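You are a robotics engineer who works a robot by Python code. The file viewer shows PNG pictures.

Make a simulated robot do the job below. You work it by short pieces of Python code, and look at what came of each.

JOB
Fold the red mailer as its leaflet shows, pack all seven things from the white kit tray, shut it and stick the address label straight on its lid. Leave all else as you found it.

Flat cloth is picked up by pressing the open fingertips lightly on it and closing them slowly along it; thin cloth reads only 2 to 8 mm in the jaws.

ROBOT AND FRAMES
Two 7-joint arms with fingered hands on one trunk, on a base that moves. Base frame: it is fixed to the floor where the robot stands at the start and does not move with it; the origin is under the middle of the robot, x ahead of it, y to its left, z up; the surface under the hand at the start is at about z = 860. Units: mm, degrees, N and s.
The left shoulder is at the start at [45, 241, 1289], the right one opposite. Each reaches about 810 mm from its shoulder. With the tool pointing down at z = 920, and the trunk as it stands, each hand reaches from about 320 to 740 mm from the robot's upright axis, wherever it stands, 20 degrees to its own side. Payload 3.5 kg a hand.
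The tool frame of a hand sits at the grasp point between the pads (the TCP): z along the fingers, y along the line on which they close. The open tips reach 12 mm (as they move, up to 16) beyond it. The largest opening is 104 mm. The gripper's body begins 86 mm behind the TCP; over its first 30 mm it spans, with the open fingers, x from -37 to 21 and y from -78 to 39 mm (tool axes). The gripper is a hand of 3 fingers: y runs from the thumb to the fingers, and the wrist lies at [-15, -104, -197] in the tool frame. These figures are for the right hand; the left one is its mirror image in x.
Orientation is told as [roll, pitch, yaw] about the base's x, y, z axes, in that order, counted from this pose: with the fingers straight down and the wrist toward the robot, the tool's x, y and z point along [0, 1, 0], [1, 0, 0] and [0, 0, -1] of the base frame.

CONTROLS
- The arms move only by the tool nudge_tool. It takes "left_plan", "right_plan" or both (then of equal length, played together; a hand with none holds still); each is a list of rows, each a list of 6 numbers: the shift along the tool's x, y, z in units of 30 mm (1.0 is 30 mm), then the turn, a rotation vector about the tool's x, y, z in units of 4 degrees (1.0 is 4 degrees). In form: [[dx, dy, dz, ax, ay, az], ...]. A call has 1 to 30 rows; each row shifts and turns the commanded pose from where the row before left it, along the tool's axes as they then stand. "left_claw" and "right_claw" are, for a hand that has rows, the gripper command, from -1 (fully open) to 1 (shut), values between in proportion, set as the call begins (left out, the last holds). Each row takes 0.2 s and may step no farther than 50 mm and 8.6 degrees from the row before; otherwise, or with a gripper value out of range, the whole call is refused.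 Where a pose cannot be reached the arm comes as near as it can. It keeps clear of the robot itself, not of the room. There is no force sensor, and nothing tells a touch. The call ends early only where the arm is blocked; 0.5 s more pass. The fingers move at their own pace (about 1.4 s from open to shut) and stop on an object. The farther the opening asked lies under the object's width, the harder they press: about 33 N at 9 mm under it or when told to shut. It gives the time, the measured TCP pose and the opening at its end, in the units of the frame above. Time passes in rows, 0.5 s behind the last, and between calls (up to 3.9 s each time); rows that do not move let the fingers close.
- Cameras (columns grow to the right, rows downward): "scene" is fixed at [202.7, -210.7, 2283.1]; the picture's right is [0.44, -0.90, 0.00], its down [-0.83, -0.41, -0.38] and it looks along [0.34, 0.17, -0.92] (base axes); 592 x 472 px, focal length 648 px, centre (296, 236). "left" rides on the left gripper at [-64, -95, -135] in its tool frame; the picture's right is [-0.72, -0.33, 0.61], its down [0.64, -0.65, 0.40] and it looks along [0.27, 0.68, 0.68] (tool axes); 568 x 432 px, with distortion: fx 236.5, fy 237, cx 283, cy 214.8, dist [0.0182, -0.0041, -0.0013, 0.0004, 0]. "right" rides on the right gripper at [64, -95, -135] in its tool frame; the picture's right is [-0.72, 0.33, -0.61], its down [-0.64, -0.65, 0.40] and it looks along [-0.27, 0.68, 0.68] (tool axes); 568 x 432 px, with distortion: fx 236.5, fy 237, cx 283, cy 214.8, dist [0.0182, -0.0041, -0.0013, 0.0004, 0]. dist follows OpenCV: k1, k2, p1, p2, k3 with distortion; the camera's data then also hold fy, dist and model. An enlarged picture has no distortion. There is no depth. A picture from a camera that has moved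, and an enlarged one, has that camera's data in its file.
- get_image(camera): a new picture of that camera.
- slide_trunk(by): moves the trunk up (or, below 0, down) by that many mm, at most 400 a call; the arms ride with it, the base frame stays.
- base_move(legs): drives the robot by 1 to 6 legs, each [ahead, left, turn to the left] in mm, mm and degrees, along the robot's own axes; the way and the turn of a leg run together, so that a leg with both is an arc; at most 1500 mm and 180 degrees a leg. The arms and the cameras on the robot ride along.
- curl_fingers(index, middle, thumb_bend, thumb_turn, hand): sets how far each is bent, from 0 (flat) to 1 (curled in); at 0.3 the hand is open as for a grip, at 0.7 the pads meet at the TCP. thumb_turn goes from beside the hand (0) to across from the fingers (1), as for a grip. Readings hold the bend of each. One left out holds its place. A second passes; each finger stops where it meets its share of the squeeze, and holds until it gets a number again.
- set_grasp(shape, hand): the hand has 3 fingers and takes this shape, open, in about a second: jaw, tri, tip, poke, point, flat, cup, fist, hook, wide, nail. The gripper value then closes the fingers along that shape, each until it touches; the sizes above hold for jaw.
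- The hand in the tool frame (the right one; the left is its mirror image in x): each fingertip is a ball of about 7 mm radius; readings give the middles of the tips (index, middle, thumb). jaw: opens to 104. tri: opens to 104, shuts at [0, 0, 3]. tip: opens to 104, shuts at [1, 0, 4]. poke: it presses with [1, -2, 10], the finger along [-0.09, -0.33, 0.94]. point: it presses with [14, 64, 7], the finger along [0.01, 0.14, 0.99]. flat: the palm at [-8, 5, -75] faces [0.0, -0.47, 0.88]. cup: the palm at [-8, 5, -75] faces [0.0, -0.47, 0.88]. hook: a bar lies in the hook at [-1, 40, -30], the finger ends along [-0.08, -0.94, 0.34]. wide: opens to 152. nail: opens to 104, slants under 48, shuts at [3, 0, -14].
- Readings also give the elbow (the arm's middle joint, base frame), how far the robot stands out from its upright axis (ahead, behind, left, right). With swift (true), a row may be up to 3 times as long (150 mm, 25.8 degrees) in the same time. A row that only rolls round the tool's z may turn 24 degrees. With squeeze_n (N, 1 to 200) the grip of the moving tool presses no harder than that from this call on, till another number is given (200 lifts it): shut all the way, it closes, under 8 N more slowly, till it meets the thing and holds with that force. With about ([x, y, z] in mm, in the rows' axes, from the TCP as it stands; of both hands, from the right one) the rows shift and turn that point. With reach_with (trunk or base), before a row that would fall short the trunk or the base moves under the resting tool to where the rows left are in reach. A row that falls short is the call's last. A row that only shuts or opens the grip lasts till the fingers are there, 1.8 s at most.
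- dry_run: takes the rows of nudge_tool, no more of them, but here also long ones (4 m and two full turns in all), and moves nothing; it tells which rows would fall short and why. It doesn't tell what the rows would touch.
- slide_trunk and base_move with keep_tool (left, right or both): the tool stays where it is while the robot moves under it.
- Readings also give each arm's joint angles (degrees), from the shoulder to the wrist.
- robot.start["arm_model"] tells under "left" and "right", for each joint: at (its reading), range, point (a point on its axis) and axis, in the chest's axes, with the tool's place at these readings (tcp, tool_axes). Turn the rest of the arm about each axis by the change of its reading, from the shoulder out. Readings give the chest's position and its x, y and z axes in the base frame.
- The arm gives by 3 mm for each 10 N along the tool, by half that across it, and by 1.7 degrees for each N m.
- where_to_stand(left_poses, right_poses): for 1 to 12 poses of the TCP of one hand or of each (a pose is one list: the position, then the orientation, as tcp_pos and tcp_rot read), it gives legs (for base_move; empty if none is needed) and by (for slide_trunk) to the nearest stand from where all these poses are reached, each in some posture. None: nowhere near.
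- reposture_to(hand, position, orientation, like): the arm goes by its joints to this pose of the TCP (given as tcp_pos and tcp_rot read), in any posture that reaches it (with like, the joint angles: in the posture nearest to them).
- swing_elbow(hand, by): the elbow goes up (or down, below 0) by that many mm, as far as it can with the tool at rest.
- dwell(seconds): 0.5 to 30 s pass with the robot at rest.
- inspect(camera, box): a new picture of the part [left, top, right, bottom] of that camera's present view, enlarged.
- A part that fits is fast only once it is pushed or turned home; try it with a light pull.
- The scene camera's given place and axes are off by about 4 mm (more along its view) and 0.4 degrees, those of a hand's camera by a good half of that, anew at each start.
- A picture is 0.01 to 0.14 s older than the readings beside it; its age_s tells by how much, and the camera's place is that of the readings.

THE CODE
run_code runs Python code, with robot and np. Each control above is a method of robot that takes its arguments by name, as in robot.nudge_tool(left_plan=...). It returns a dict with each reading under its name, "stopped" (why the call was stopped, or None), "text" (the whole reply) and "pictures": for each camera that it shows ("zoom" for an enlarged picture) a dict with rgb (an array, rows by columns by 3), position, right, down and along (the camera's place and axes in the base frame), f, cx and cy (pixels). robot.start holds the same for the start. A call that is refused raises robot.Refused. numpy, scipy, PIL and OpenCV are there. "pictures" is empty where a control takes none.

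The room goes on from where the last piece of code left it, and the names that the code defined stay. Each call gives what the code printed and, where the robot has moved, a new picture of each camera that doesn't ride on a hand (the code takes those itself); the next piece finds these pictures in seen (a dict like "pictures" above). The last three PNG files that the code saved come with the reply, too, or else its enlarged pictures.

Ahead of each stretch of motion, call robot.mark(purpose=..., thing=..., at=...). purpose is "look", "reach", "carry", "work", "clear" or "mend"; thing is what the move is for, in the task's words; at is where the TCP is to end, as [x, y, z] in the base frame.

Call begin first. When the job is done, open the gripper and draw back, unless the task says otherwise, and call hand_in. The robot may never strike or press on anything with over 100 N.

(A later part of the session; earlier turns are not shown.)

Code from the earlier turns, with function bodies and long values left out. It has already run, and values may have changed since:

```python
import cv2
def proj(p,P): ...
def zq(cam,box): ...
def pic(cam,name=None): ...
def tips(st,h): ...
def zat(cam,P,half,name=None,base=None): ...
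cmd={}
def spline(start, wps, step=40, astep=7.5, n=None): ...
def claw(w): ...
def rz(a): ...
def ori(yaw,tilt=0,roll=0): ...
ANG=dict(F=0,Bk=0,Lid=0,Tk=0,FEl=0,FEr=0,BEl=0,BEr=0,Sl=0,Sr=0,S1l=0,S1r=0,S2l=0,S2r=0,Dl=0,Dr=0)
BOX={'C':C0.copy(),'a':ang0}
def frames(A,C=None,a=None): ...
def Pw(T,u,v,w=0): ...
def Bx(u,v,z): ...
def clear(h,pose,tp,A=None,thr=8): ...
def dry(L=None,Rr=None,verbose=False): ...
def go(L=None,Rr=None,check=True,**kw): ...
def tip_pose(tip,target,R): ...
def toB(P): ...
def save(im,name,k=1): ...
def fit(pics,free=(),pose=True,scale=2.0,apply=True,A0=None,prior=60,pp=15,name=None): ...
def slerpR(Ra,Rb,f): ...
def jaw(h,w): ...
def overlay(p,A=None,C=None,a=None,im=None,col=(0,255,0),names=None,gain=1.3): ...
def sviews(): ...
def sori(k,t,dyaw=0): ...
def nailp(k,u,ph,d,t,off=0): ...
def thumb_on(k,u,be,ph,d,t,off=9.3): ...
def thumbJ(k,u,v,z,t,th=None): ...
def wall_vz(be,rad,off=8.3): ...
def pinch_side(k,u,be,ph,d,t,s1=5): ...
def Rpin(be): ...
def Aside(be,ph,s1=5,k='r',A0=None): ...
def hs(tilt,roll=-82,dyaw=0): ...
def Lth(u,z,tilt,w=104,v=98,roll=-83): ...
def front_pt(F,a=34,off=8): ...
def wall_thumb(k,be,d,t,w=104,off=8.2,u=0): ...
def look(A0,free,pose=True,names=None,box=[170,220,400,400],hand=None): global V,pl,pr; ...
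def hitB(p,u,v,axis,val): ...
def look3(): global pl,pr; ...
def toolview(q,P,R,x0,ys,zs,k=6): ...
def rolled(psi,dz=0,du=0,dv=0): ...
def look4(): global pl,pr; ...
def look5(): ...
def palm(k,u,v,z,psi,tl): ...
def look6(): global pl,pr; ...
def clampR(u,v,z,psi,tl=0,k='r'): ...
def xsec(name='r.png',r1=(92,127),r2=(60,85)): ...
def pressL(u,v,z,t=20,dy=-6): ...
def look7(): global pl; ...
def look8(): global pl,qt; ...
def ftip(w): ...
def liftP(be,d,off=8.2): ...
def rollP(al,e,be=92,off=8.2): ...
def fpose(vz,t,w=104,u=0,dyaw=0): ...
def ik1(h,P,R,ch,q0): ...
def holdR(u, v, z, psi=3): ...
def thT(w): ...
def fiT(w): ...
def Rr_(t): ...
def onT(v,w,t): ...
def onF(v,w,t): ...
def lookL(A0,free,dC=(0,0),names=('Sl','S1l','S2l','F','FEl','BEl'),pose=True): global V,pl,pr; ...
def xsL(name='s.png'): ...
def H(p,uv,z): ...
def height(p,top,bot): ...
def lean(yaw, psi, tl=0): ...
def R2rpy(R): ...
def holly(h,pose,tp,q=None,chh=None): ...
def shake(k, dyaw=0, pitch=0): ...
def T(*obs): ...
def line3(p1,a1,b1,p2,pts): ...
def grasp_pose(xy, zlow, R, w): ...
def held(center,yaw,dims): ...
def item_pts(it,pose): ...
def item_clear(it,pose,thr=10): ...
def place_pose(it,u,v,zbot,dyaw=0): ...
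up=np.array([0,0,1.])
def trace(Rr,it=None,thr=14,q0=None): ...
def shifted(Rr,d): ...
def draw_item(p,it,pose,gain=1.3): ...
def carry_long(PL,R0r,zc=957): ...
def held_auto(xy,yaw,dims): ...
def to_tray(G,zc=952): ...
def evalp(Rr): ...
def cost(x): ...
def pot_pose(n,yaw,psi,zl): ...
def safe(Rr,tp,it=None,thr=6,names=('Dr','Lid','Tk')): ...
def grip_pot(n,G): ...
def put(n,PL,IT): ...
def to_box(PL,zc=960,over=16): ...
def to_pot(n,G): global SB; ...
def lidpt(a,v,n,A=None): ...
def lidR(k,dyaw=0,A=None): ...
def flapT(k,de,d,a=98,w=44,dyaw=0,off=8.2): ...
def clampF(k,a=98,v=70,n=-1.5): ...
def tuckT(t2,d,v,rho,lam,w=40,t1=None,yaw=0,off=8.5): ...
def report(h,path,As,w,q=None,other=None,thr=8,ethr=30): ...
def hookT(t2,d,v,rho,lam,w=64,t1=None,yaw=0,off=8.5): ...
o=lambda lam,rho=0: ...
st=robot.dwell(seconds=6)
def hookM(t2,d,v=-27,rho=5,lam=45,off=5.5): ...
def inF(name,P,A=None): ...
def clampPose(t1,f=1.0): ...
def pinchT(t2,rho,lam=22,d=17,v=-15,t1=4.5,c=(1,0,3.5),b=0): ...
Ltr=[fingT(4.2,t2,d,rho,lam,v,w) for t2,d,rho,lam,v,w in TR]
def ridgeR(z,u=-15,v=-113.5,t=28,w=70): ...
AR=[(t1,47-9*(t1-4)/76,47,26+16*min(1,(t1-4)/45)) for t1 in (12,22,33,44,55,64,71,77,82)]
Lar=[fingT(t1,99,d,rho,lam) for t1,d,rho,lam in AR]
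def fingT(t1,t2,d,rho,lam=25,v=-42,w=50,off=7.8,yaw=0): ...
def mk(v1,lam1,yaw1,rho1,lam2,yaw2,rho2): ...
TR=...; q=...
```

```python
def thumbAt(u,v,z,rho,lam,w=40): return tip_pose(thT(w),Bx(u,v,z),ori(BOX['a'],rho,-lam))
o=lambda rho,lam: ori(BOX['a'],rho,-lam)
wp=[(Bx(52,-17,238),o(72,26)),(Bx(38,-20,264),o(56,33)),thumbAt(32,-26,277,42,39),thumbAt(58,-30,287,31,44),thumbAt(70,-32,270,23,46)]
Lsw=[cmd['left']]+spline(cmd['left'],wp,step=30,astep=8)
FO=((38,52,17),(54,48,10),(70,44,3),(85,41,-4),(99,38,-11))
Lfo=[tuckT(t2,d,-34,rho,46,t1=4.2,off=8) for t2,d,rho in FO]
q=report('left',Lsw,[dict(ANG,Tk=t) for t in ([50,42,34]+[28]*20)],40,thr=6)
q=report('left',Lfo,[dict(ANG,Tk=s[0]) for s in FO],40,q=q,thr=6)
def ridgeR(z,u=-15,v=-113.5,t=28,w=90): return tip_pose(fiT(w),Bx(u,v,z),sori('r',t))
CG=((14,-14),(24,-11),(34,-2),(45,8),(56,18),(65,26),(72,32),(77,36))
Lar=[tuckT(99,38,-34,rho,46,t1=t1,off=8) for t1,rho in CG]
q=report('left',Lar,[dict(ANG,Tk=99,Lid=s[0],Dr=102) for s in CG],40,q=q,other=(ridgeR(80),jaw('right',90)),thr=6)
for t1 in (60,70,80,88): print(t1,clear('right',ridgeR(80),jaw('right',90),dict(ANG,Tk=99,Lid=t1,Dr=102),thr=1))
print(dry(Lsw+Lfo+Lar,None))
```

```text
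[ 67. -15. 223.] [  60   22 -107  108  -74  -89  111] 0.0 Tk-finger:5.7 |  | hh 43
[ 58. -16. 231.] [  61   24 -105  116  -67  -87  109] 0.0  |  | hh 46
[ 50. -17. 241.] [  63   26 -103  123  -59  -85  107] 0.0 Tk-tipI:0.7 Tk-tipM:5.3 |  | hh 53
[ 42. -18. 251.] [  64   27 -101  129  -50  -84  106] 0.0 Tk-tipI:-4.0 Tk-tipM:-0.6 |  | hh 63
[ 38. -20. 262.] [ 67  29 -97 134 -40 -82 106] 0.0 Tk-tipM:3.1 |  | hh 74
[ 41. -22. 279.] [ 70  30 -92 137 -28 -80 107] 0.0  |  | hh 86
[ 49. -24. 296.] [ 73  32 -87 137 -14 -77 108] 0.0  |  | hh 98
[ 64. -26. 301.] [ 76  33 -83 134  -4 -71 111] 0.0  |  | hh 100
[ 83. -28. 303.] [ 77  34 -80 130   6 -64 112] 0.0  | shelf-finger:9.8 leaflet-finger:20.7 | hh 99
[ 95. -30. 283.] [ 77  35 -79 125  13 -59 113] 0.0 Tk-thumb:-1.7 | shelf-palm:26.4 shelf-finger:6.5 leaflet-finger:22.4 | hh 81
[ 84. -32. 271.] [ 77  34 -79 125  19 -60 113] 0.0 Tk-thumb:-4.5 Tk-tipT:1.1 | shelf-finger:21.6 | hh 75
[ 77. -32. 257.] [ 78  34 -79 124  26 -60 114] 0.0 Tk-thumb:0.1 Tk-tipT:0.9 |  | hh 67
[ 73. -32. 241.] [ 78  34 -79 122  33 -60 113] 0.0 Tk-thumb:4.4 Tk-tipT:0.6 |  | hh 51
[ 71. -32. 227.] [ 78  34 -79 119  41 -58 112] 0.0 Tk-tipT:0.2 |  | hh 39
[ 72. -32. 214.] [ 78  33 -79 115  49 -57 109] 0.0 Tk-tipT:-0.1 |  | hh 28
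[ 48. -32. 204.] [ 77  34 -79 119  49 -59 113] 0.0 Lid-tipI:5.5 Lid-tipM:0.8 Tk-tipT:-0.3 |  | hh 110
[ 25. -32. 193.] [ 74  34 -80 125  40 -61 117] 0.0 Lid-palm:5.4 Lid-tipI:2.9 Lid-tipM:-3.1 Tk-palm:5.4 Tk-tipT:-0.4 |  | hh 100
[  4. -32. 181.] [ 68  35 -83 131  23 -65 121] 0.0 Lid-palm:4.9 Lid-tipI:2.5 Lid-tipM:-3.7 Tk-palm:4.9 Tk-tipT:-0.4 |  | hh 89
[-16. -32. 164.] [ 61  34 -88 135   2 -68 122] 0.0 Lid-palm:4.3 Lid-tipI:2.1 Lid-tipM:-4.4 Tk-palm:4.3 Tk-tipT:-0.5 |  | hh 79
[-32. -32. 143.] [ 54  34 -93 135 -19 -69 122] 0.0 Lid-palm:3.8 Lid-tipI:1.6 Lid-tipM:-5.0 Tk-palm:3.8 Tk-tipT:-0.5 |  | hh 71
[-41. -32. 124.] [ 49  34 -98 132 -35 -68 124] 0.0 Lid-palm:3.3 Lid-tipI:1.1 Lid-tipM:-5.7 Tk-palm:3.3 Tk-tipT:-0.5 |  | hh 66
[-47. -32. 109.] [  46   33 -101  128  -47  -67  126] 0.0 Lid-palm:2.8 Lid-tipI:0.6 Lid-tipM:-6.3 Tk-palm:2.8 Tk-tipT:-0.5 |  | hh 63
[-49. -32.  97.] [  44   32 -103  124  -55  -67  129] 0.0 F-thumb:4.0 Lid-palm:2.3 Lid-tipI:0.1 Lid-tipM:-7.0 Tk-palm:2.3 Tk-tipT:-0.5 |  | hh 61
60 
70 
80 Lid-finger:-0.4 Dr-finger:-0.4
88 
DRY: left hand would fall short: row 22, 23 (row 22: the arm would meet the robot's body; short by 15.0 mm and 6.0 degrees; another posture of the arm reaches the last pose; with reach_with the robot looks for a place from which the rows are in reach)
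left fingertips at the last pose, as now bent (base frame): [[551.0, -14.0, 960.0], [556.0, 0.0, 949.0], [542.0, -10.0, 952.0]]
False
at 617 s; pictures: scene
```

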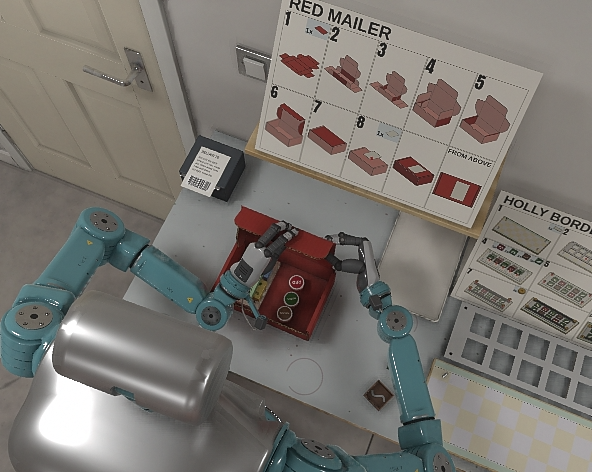

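```python
W1=22
wp=[(Bx(50,-17,233),o(72,26)),(Bx(34,-20,257),o(56,34)),thumbAt(34,-25,275,42,42,W1),thumbAt(57,-29,283,31,48,W1),thumbAt(69,-31,268,23,50,W1)]
Lsw=[cmd['left']]+spline(cmd['left'],wp,step=30,astep=8)
FO=((38,52,17,50),(54,48,10,49))
Lfo=[tuckT(t2,d,-32,rho,lam,t1=4.2,off=8,w=W1) for t2,d,rho,lam in FO]
q=report('left',Lsw+Lfo,[dict(ANG,Tk=t) for t in ([54,48,36]+[28]*(len(Lsw)-3)+[38,54])],W1,thr=6)
FO2=((66,45,4,48,27),(78,42,-2,47,34),(90,40,-7,46,40),(99,38,-11,46,40))
Lfo2=[tuckT(t2,d,-32,rho,lam,t1=4.2,off=8,w=w) for t2,d,rho,lam,w in FO2]
CG=((14,-13,0),(24,-8,-2),(34,1,-5),(45,11,-9),(56,21,-13),(65,29,-16),(72,35,-18),(77,39,-19))
Lar=[tuckT(99,38,-32,rho,44,t1=t1,off=8,yaw=yw) for t1,rho,yw in CG]
q=report('left',Lar,[dict(ANG,Tk=99,Lid=s[0],Dr=102) for s in CG],40,q=q,other=(ridgeR(80),jaw('right',90)),thr=6)
print(dry(Lsw+Lfo+Lfo2+Lar,None))
```

```text
[ 67. -15. 223.] [  60   22 -107  108  -74  -89  111] 0.0 Tk-tipI:5.4 Tk-finger:5.9 |  | hh 46
[ 56. -16. 228.] [  61   24 -106  116  -67  -87  109] 0.0 Tk-tipI:0.1 Tk-tipM:3.6 |  | hh 49
[ 47. -17. 235.] [  62   26 -104  123  -60  -85  107] 0.0 Tk-finger:-3.2 Tk-tipI:-5.8 Tk-tipM:-5.4 |  | hh 55
[ 39. -19. 245.] [  64   28 -101  129  -51  -83  107] 0.0 Tk-finger:-4.5 Tk-tipI:3.2 Tk-tipM:-1.8 |  | hh 64
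[ 34. -20. 256.] [ 66  29 -98 134 -41 -81 107] 0.0 Tk-tipI:2.6 Tk-finger:4.3 Tk-tipM:-3.3 |  | hh 75
[ 37. -21. 272.] [ 69  32 -94 136 -30 -78 109] 0.0 Tk-tipM:1.1 |  | hh 86
[ 45. -23. 288.] [ 72  34 -89 137 -18 -73 112] 0.0  |  | hh 96
[ 57. -25. 293.] [ 75  36 -85 135  -8 -67 115] 0.0 Tk-tipT:5.9 |  | hh 98
[ 74. -27. 294.] [ 76  37 -83 131   1 -60 118] 0.0 Tk-tipT:5.6 | shelf-finger:25.0 | hh 96
[ 86. -29. 277.] [ 77  37 -82 126   7 -54 119] 0.0 Tk-thumb:-3.5 Tk-tipT:4.9 | shelf-finger:22.1 | hh 80
[ 76. -30. 268.] [ 78  37 -82 127  14 -56 120] 0.0 Tk-thumb:-4.5 Tk-tipT:1.1 |  | hh 76
[ 68. -30. 255.] [ 79  37 -83 126  22 -57 120] 0.0 Tk-thumb:-0.2 Tk-tipT:0.9 |  | hh 63
[ 48. -30. 205.] [ 81  34 -83 119  50 -59 114] 0.0 Lid-tipI:5.8 Lid-tipM:1.4 Tk-tipT:-0.3 |  | hh 112
[ 25. -31. 194.] [ 78  35 -84 125  40 -60 117] 0.0 Lid-tipI:3.9 Lid-tipM:-1.1 Tk-tipT:-0.4 |  | hh 101
[  4. -32. 182.] [ 73  36 -87 131  24 -60 118] 0.0 Lid-tipI:3.1 Lid-tipM:-1.5 Tk-tipT:-0.4 |  | hh 91
[-16. -34. 165.] [ 66  37 -90 134   5 -57 117] 0.0 Lid-tipI:2.2 Lid-tipM:-2.1 Tk-tipT:-0.4 |  | hh 76
[-32. -36. 145.] [ 57  39 -93 133 -14 -51 116] 0.0 Lid-tipI:1.3 Lid-tipM:-2.9 Tk-tipT:-0.4 |  | hh 64
[-42. -36. 126.] [ 50  40 -93 129 -32 -44 119] 0.0 Lid-palm:4.4 Lid-tipI:0.8 Lid-tipM:-3.6 Tk-palm:4.4 Tk-tipT:-0.4 |  | hh 56
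[-48. -37. 110.] [ 44  40 -92 125 -47 -38 125] 0.0 Lid-palm:2.3 Lid-tipI:0.5 Lid-tipM:-4.3 Tk-palm:2.3 Tk-tipT:-0.4 |  | hh 52
[-51. -37.  98.] [ 41  40 -91 121 -60 -35 131] 0.0 F-thumb:4.0 Lid-palm:0.8 Lid-tipI:0.3 Lid-tipM:-5.0 Tk-palm:0.8 Tk-tipT:-0.4 |  | hh 51
True
at 617 s; pictures: scene
```

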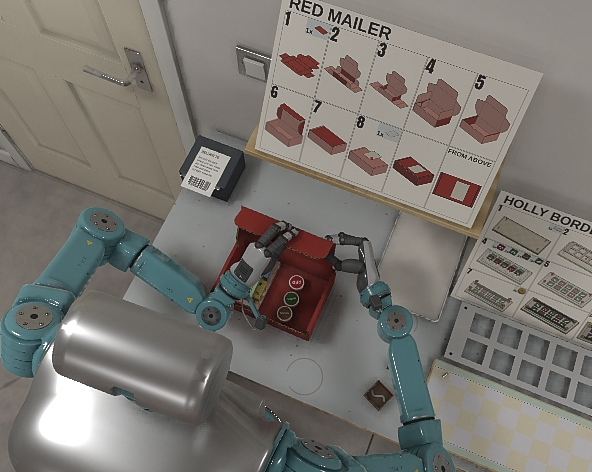

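```python
robot.mark(purpose='reach',thing='outside of the tuck flap of the mailer',at=[float(x) for x in Lsw[8][0].round()])
go(Lsw[:9],None,lc=claw(W1))
print(toB(tips(st,'left')).round(1))
S1=zq('scene',[150,170,310,330]); S2=zq('scene',[240,190,390,370]); pl=pic('left'); pr=pic('right')
SB=zat('scene',Bx(20,0,100),105)
A,C,a=fit([S1,S2,pr,pl],free=('Lid','Tk','Dl'),A0=dict(ANG,Tk=28),apply=False)
save(overlay(SB,A,C,a,gain=1.3),'s.png',2); save(overlay(pr,A,C,a,gain=1.2),'r.png',2); save(overlay(pl,A,C,a,gain=1.2),'l.png',2)
print(toB(Pw(frames(A,C,a)['Tk'],351.7,-30,0)).round(1))
```

```text
t 620.3 stopped: None
left [667.5, 3.0, 1154.8] [-48.0, -30.3, 2.5] err [-0.8  0.8  0.5] [ 0.2 -0.  -0.2] w 23.3 jaw [0.62, 0.61, 0.61, 1.0] 
   tips [[-6.4, 17.6, 3.6], [10.8, 17.2, 3.3], [-0.2, -19.0, 2.4]] q [75.2, 37.0, -81.4, 130.8, 1.0, -59.2, 116.1] elb [489.7, 430.7, 1176.5]
[[ 86.8 -33.1 305.7]
 [ 92.9 -21.4 294.6]
 [ 57.1 -27.9 284. ]]
fit C [596.   26.8] a 2.32 {'Lid': np.float64(4.6), 'Tk': np.float64(30.8), 'Dl': np.float64(103.6)} med 2.82 in 0.45
[ 52.5 -29.2 269.3]
at 620 s; pictures: scene, s.png, r.png, l.png
```

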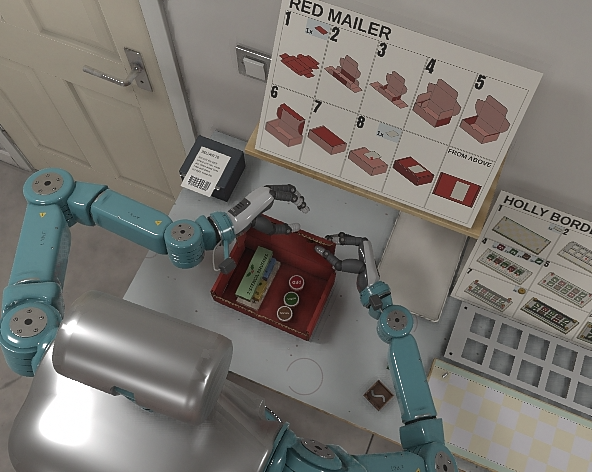

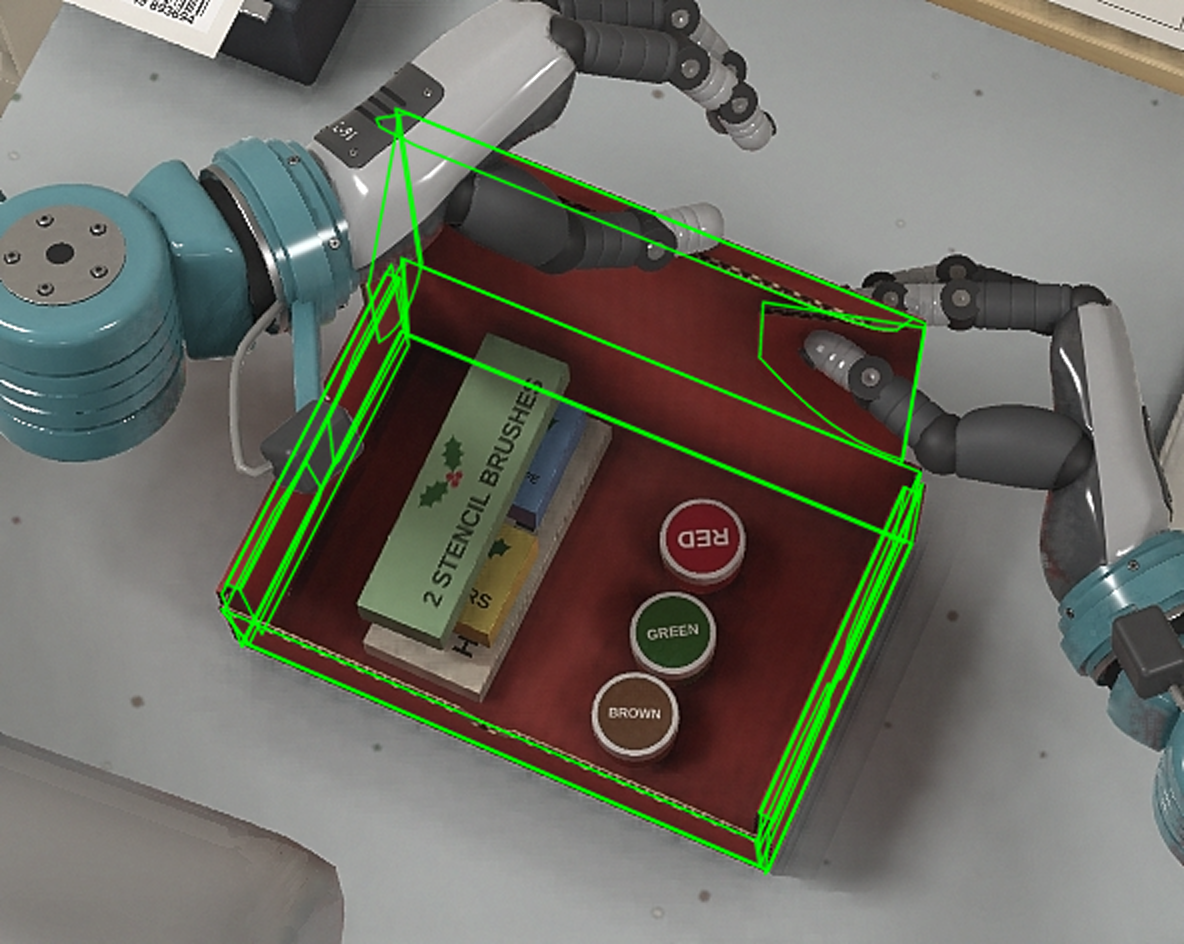

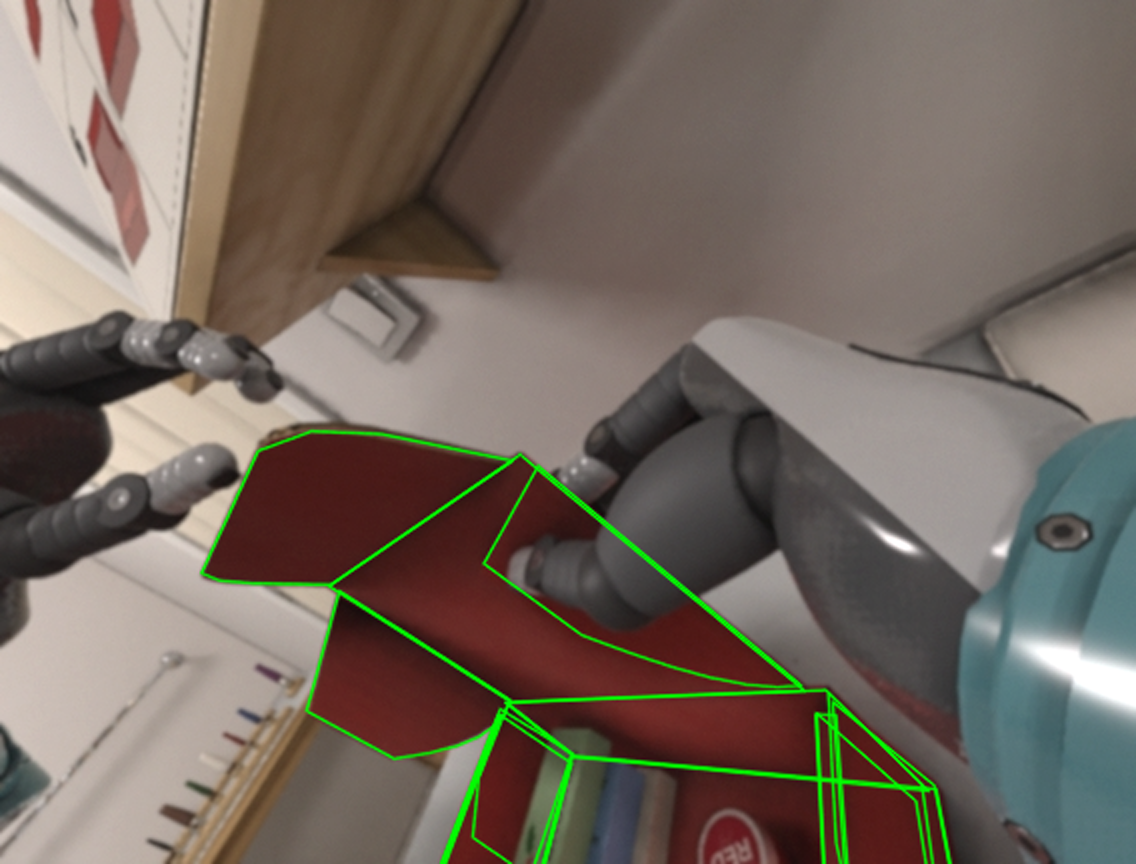

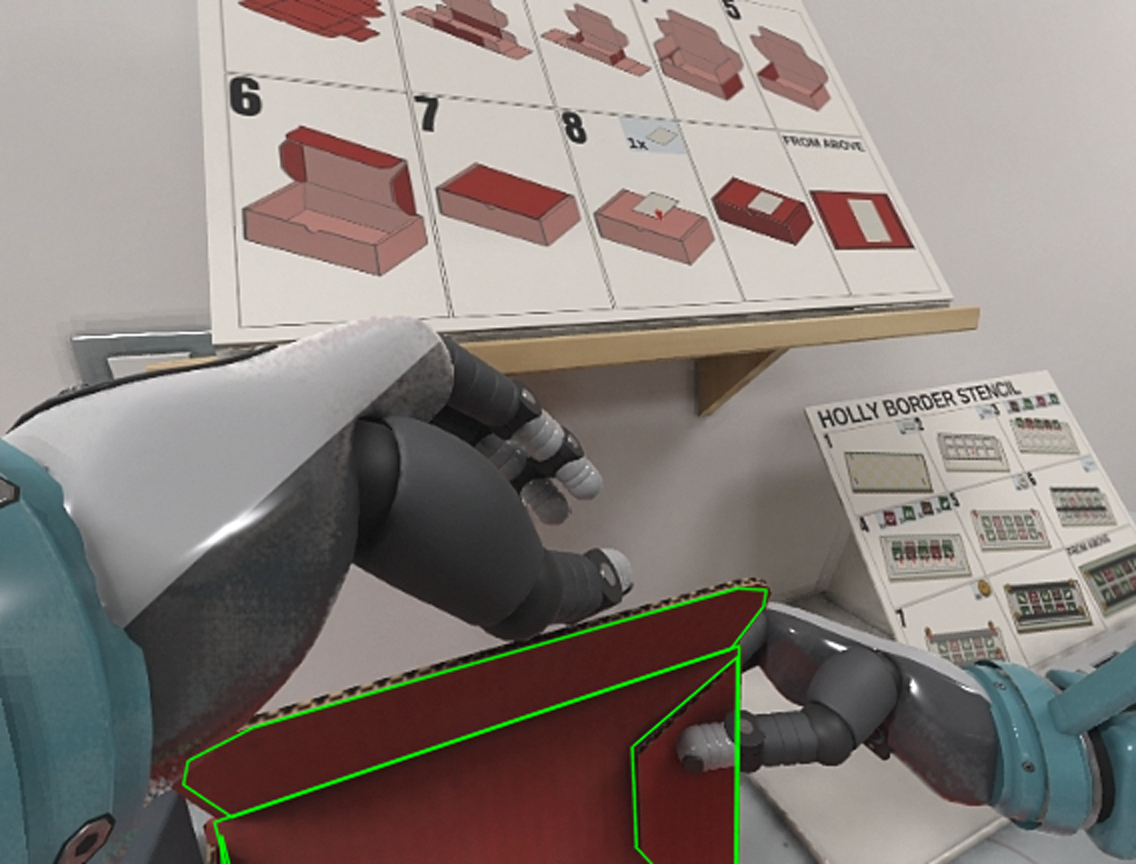

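```python
BOX['C']=np.array([594.5,26.0]); BOX['a']=2.6; ANG.update(Lid=4.4,Tk=31,Dl=103)
eu=rz(BOX['a'])@[1,0,0]; ev=rz(BOX['a'])@[0,1,0]
FO=((38,52,19,50),(54,48,15,49),(70,44,12,48),(86,41,10,47),(99,39,9,46))
Lfo=[thumbAt(66,-31,269,24,50,W1)]+[tuckT(t2,d,-32,rho,lam,t1=4.4,off=8.8,w=W1) for t2,d,rho,lam in FO]
print(clear('left',Lfo[-1],jaw('left',W1),dict(ANG,Tk=99),thr=6))
robot.mark(purpose='work',thing='fold the tuck flap of the mailer',at=[float(x) for x in Lfo[-1][0].round()])
go(Lfo,None); ANG.update(Tk=99)
print((inF('Tk',tips(st,'left'))-[288.3,0,0]).round(1))
S1=zq('scene',[150,170,310,330]); S2=zq('scene',[240,190,390,370]); pl=pic('left'); pr=pic('right')
SB=zat('scene',Bx(20,0,100),105)
A,C,a=fit([S1,S2,pr,pl],free=('Lid','Tk'),apply=False)
save(overlay(SB,A,C,a,gain=1.3),'s.png',2); save(overlay(pr,A,C,a,gain=1.2),'r.png',2); save(overlay(pl,A,C,a,gain=1.2),'l.png',2)
```

```text
Lid-tipI:5.3 Lid-tipM:-5.8 Tk-tipI:5.1 Tk-tipM:-7.1 Tk-tipT:1.0
t 622.0 stopped: None
left [658.4, -0.3, 1087.7] [-46.4, -9.5, 2.6] err [1.4 0.7 5. ] [-0.4 -0.5 -0.1] w 22.3 jaw [0.62, 0.63, 0.62, 1.0] 
   tips [[-6.4, 17.6, 3.6], [10.1, 16.4, 2.8], [-2.4, -19.1, 3.4]] q [76.3, 35.6, -84.0, 126.2, 19.8, -58.7, 118.6] elb [493.9, 423.9, 1177.5]
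[[  0.3 -36.2 -18.5]
 [  1.3 -24.2  -7. ]
 [ 37.  -33.3 -14.9]]
fit C [599.8  26.2] a 2.13 {'Lid': np.float64(7.7), 'Tk': np.float64(89.7)} med 3.65 in 0.41
at 622 s; pictures: scene, s.png, r.png, l.png
```

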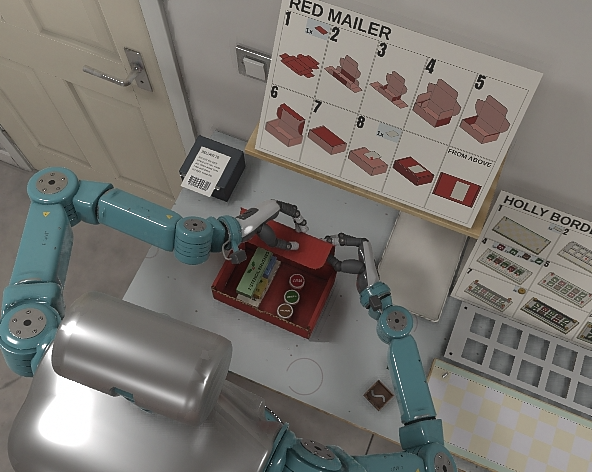

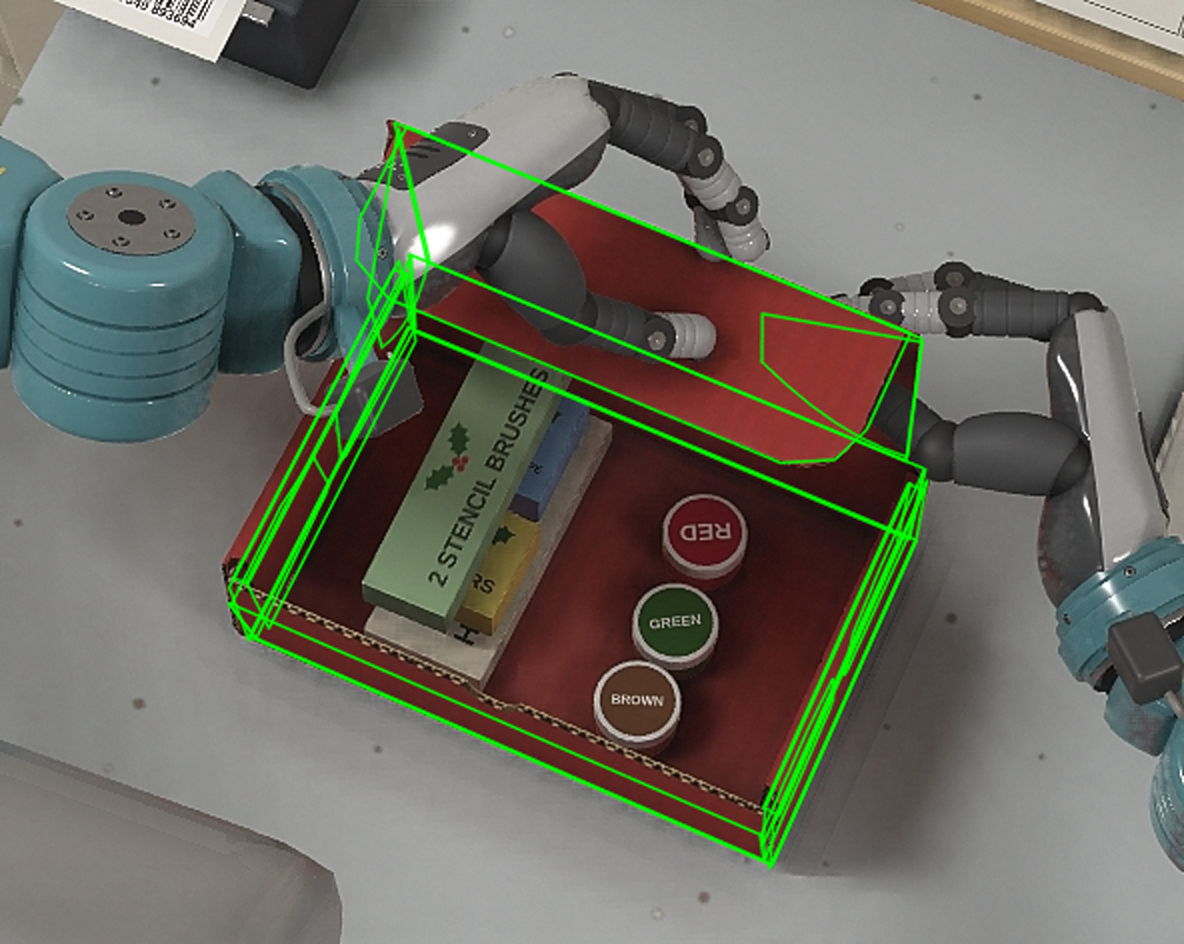

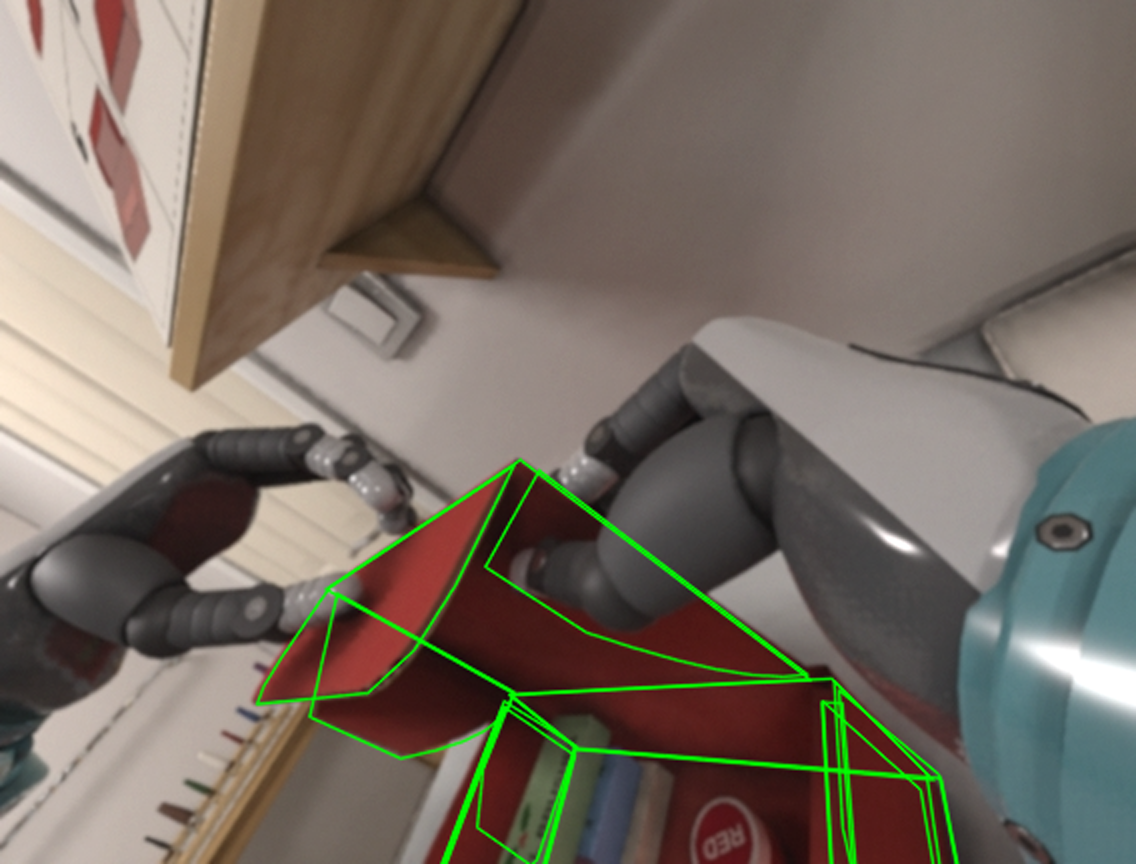

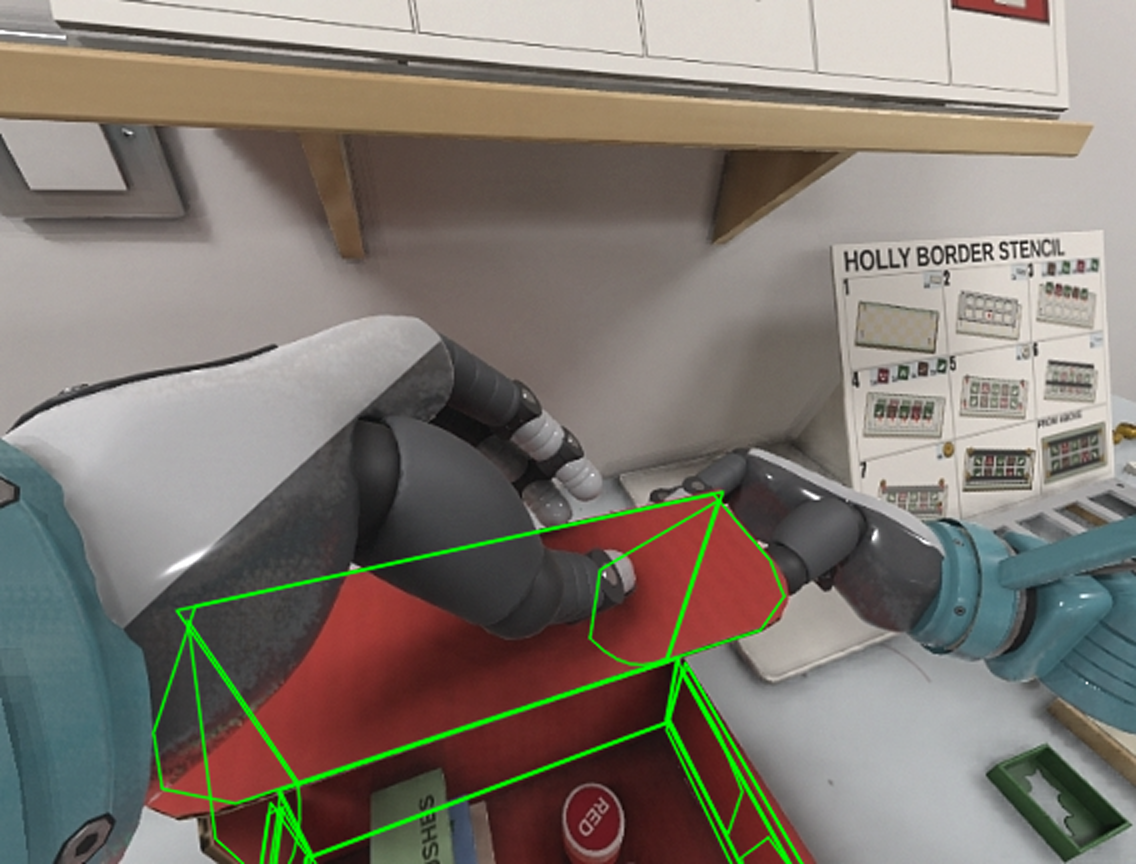

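```python
Lup=[tuckT(t2,d,-32,rho,lam,t1=t1,off=8.8,w=w) for t2,d,rho,lam,t1,w in ((82,41,12,46,4.4,26),(62,46,14,47,5,36),(46,48,15,48,8,40),(44,48,15,48,9,40))]
report('left',Lup,[dict(ANG,Tk=t,Lid=l) for t,l in ((82,4.4),(62,5),(46,8),(44,9))],40,thr=5)
P,R=cmd['right']; G=ridgeR(92,v=-115)
R1=[(P+up*3,R),(P+up*3-ev*3,R),(P-ev*14,R),(P-ev*32-up*4,R),(P-ev*54-up*10,R)]
R2=spline(R1[-1],[(Bx(62,-160,150),slerpR(R,G[1],0.3)),(Bx(10,-172,110),slerpR(R,G[1],0.75)),G],step=40,astep=8)
A_=dict(ANG,Dr=110,Lid=9,Tk=47)
report('right',R1[2:]+R2,[A_]*30,90,other=(Lup[-1],jaw('left',40)),thr=9)
print(dry(Lup,R1+R2))
```

```text
[ 64. -30. 236.] [ 77  35 -84 127  18 -60 118] 0.0 Tk-thumb:3.3 Tk-tipT:-1.1 |  | hh 54
[ 69. -30. 252.] [ 78  36 -83 127  18 -59 118] 0.0 Tk-thumb:0.4 Tk-tipT:0.3 |  | hh 66
[ 70. -30. 262.] [ 78  36 -82 127  17 -58 118] 0.0 Tk-thumb:-1.1 Tk-tipT:1.8 |  | hh 73
[ 68. -30. 262.] [ 78  36 -82 128  17 -59 118] 0.0 Tk-thumb:-1.4 Tk-tipT:1.8 |  | hh 74
[ 91. -89. 180.] [ 27  44 -40 100 137 -20   0] 0.0 Dr-thumb:0.1 Dr-tipT:-1.7 |  | hh 76
[  91. -107.  176.] [ 25  44 -37  98 139 -23  -2] 0.0 Dr-tipT:3.1 |  | hh 90
[  91. -129.  170.] [ 22  44 -33  96 139 -28  -3] 0.0  |  | hh 110
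[  84. -138.  166.] [ 22  43 -30  92 139 -36 -10] 0.0  |  | hh 126
[  78. -147.  161.] [ 23  43 -28  89 139 -42 -17] 0.0  |  | hh 127
[  71. -154.  156.] [ 24  43 -27  87 138 -48 -23] 0.0  |  | hh 128
[  63. -159.  151.] [ 25  42 -27  84 137 -54 -29] 0.0  |  | hh 129
[  56. -163.  146.] [ 26  42 -26  83 136 -58 -35] 0.0  |  | hh 130
[  48. -166.  140.] [ 27  43 -26  82 134 -62 -40] 0.0  |  | hh 129
[  40. -168.  134.] [ 27  43 -27  82 132 -65 -45] 0.0  |  | hh 127
[  31. -170.  128.] [ 28  44 -27  83 130 -68 -51] 0.0  |  | hh 124
[  22. -172.  121.] [ 28  44 -27  84 128 -70 -55] 0.0  |  | hh 123
[  14. -172.  114.] [ 28  45 -27  86 126 -71 -60] 0.0  |  | hh 121
[   6. -172.  106.] [ 28  45 -28  88 123 -72 -65] 0.0  |  | hh 123
[  -2. -170.   95.] [ 27  46 -28  91 120 -72 -70] 0.0  |  | hh 128
[ -10. -167.   84.] [ 26  47 -29  94 117 -71 -74] 0.0  |  | hh 133
[ -18. -163.   71.] [ 25  47 -30  97 113 -70 -78] 0.0  |  | hh 140
True
at 622 s; pictures: scene
```

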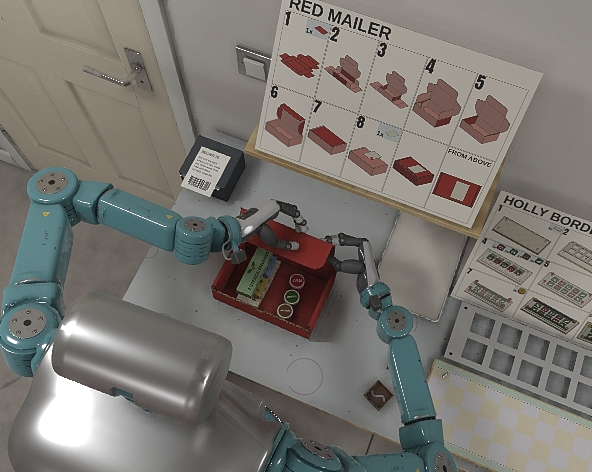

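```python
robot.mark(purpose='clear',thing='right lid flap of the mailer',at=[float(x) for x in R1[-1][0].round()])
go(Lup+[Lup[-1]],R1,lc=claw(40),rc=claw(90)); ANG.update(Tk=47,Lid=9,Dr=110)
def look(free=('Lid','Tk','Dl','Dr'),ctr=(20,0,100),half=105,cams='srl',**kw):
    global S1,S2,pl,pr,SB
    S1=zq('scene',[150,170,310,330]); S2=zq('scene',[240,190,390,370]); pl=pic('left'); pr=pic('right'); SB=zat('scene',Bx(*ctr),half)
    A,C,a=fit([S1,S2,pr,pl],free=free,apply=False,**kw)
    save(overlay(SB,A,C,a,gain=1.3),'s.png',2); save(overlay(pr,A,C,a,gain=1.2),'r.png',2); save(overlay(pl,A,C,a,gain=1.2),'l.png',2)
    return A,C,a
A,C,a=look()
print((inF('Tk',tips(st,'left'),A)-[288.3,0,0]).round(1))
```

```text
t 624.0 stopped: None
left [663.1, -0.3, 1120.5] [-47.7, -14.9, 2.4] err [-0.6  0.4 -1.6] [ 0.3  0.1 -0.1] w 40.9 jaw [0.55, 0.54, 0.54, 1.0] 
   tips [[-6.3, 26.8, 4.5], [11.0, 27.1, 4.1], [-0.5, -30.5, 3.1]] q [78.5, 36.4, -82.4, 128.0, 17.7, -58.8, 118.3] elb [494.2, 428.1, 1185.5]
right [691.7, -98.6, 1029.8] [90.0, 1.1, 2.4] err [ 0.9 -0.  -0.5] [ 0.  -0.1  0.1] w 86.4 jaw [0.4, 0.4, 0.35, 0.98] 
   tips [[5.8, 45.5, 5.1], [-10.9, 46.4, 4.1], [0.1, -54.3, 2.4]] q [22.5, 44.3, -33.0, 95.6, 139.7, -28.1, -3.4] elb [339.8, -408.0, 1048.4]
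fit C [596.   26.9] a 2.35 {'Lid': np.float64(8.3), 'Tk': np.float64(48.7), 'Dl': np.float64(102.8), 'Dr': np.float64(103.5)} med 1.79 in 0.52
[[ 18.1 -37.  -55.4]
 [  7.8 -25.1 -48.1]
 [ 49.8 -31.9  -7.5]]
at 624 s; pictures: scene, s.png, r.png, l.png
```

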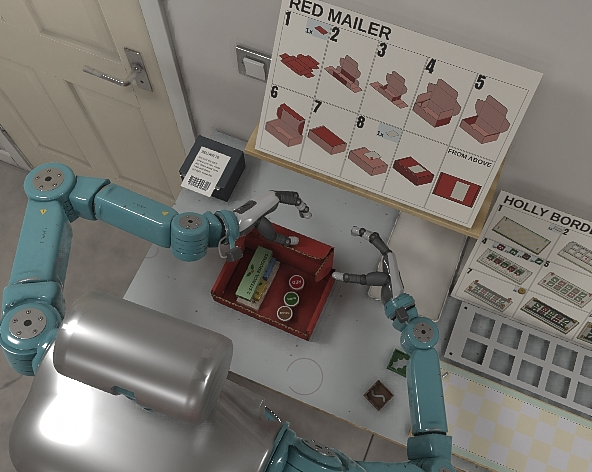

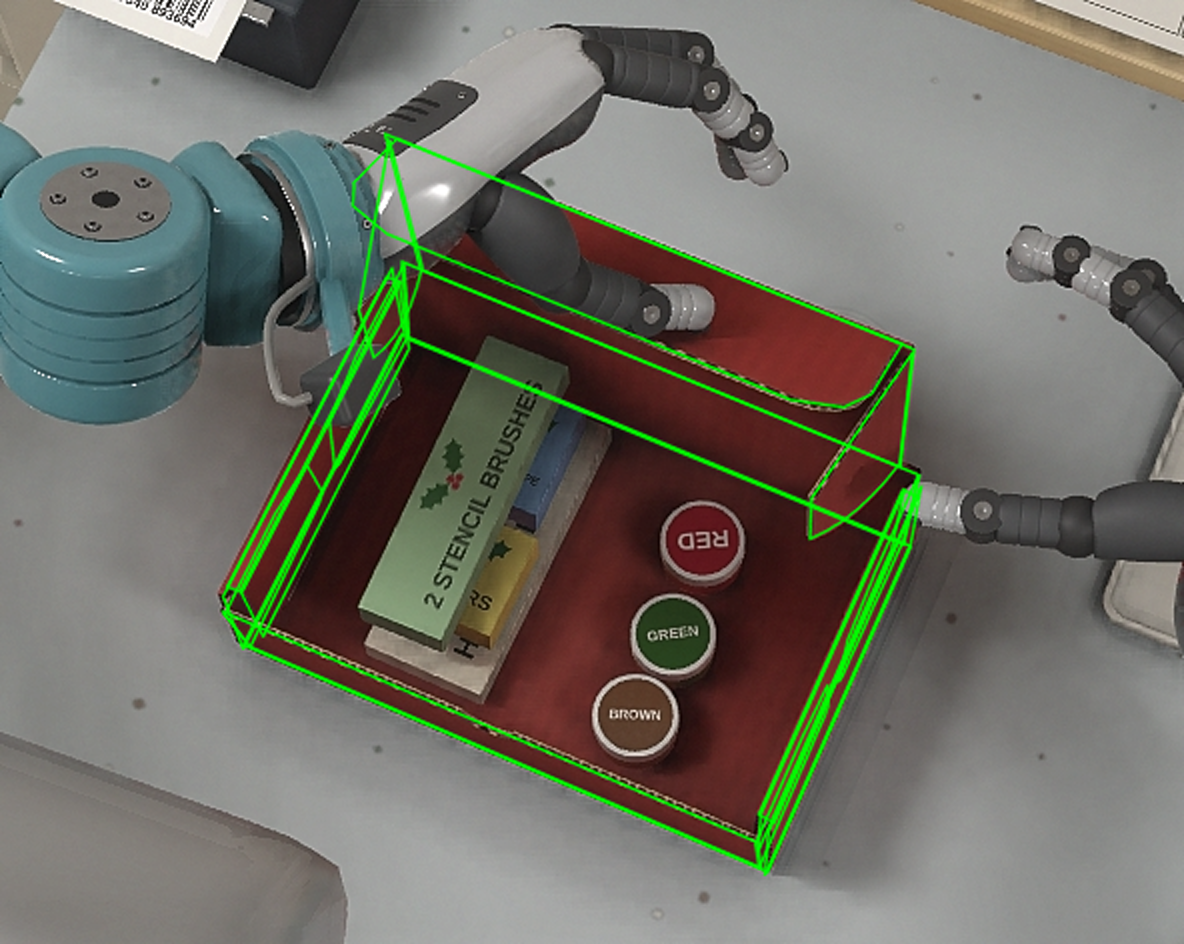

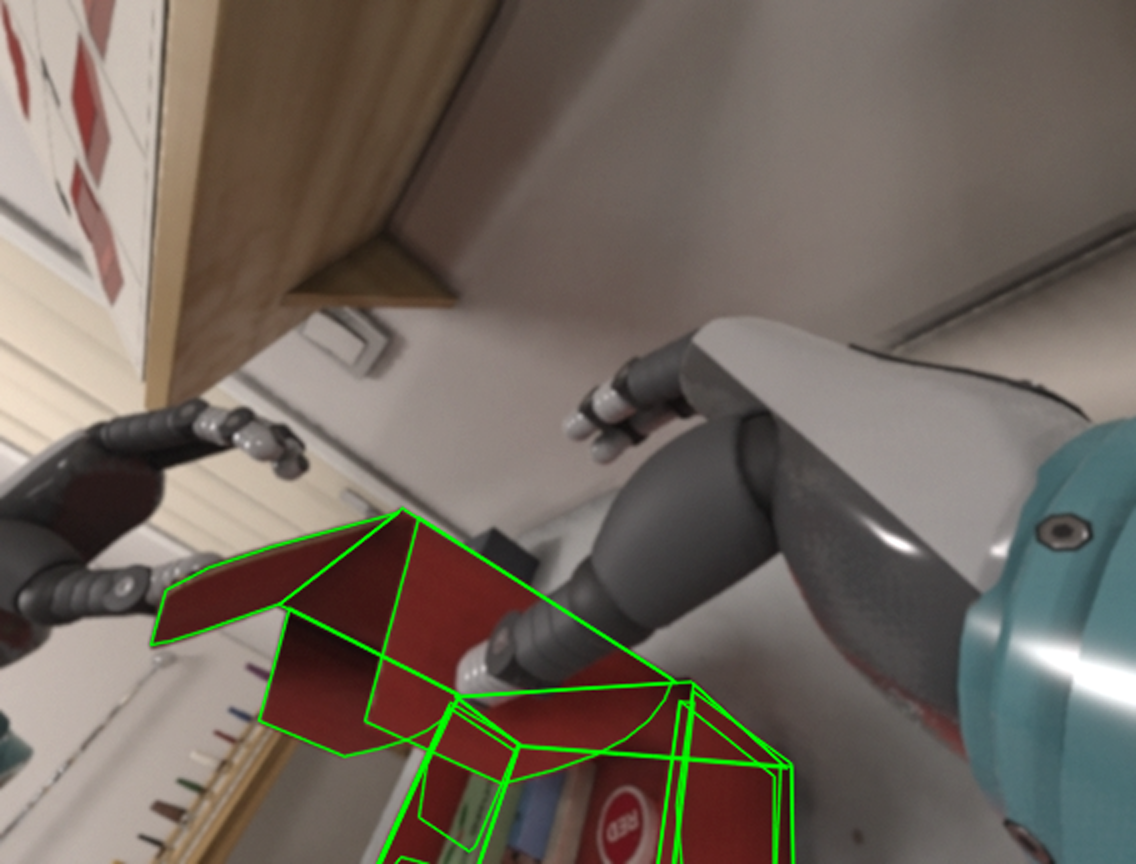

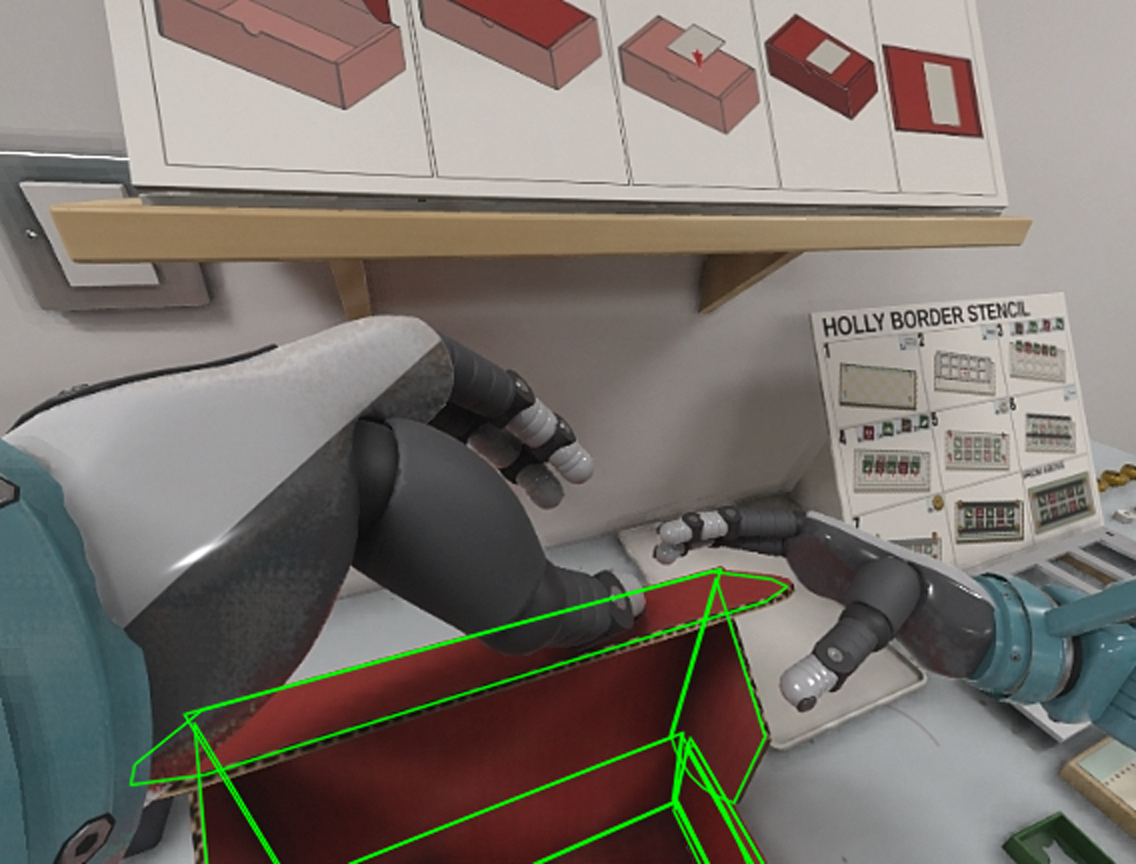

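```python
BOX['C']=np.array([595.2,26.6]); BOX['a']=2.4; ANG.update(Lid=8.3,Tk=48.7,Dl=103,Dr=103.5)
eu=rz(BOX['a'])@[1,0,0]; ev=rz(BOX['a'])@[0,1,0]
G=ridgeR(87,v=-114)
R2=spline(cmd['right'],[(Bx(62,-160,150),slerpR(cmd['right'][1],G[1],0.3)),(Bx(8,-170,105),slerpR(cmd['right'][1],G[1],0.78)),G],step=40,astep=8.2)
bad=[c for c in [clear('right',p,jaw('right',90),thr=4) for p in R2] if c]; print(bad); assert not bad
robot.mark(purpose='reach',thing='right wall of the mailer, to hold it',at=[float(x) for x in G[0].round()])
go(None,R2); print(toB(tips(st,'right')).round(1))
def dots(p,im,hs=('left','right')):
    for h in hs:
        for t in tips(st,h):
            x,y=proj(p,t); cv2.circle(im,(int(x*im.shape[1]/p['rgb'].shape[1]),int(y*im.shape[0]/p['rgb'].shape[0])),3,(0,255,255),-1)
    return im
Z=zat('scene',Bx(-15,-114,75),35); save(dots(Z,overlay(Z,gain=1.3)),'s.png',2)
Z=zat('right',Bx(-15,-114,75),80); save(dots(Z,overlay(Z,gain=1.3)),'r.png',2)
```

```text
[]
t 627.4 stopped: None
right [585.9, -135.1, 925.8] [-0.1, -27.9, 92.8] err [ 1.4  0.7 -0.3] [-0.1 -0.1  0.4] w 90.3 jaw [0.36, 0.35, 0.35, 0.98] 
   tips [[6.2, 51.5, 4.3], [-10.9, 51.9, 3.9], [1.0, -52.8, 2.4]] q [25.6, 46.5, -30.5, 96.2, 112.3, -70.3, -78.6] elb [347.5, -420.6, 1063.0]
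[[ -22.6 -113.7   86.1]
 [  -5.5 -113.4   86.7]
 [ -16.7 -206.7   39. ]]
at 627 s; pictures: scene, s.png, r.png
```

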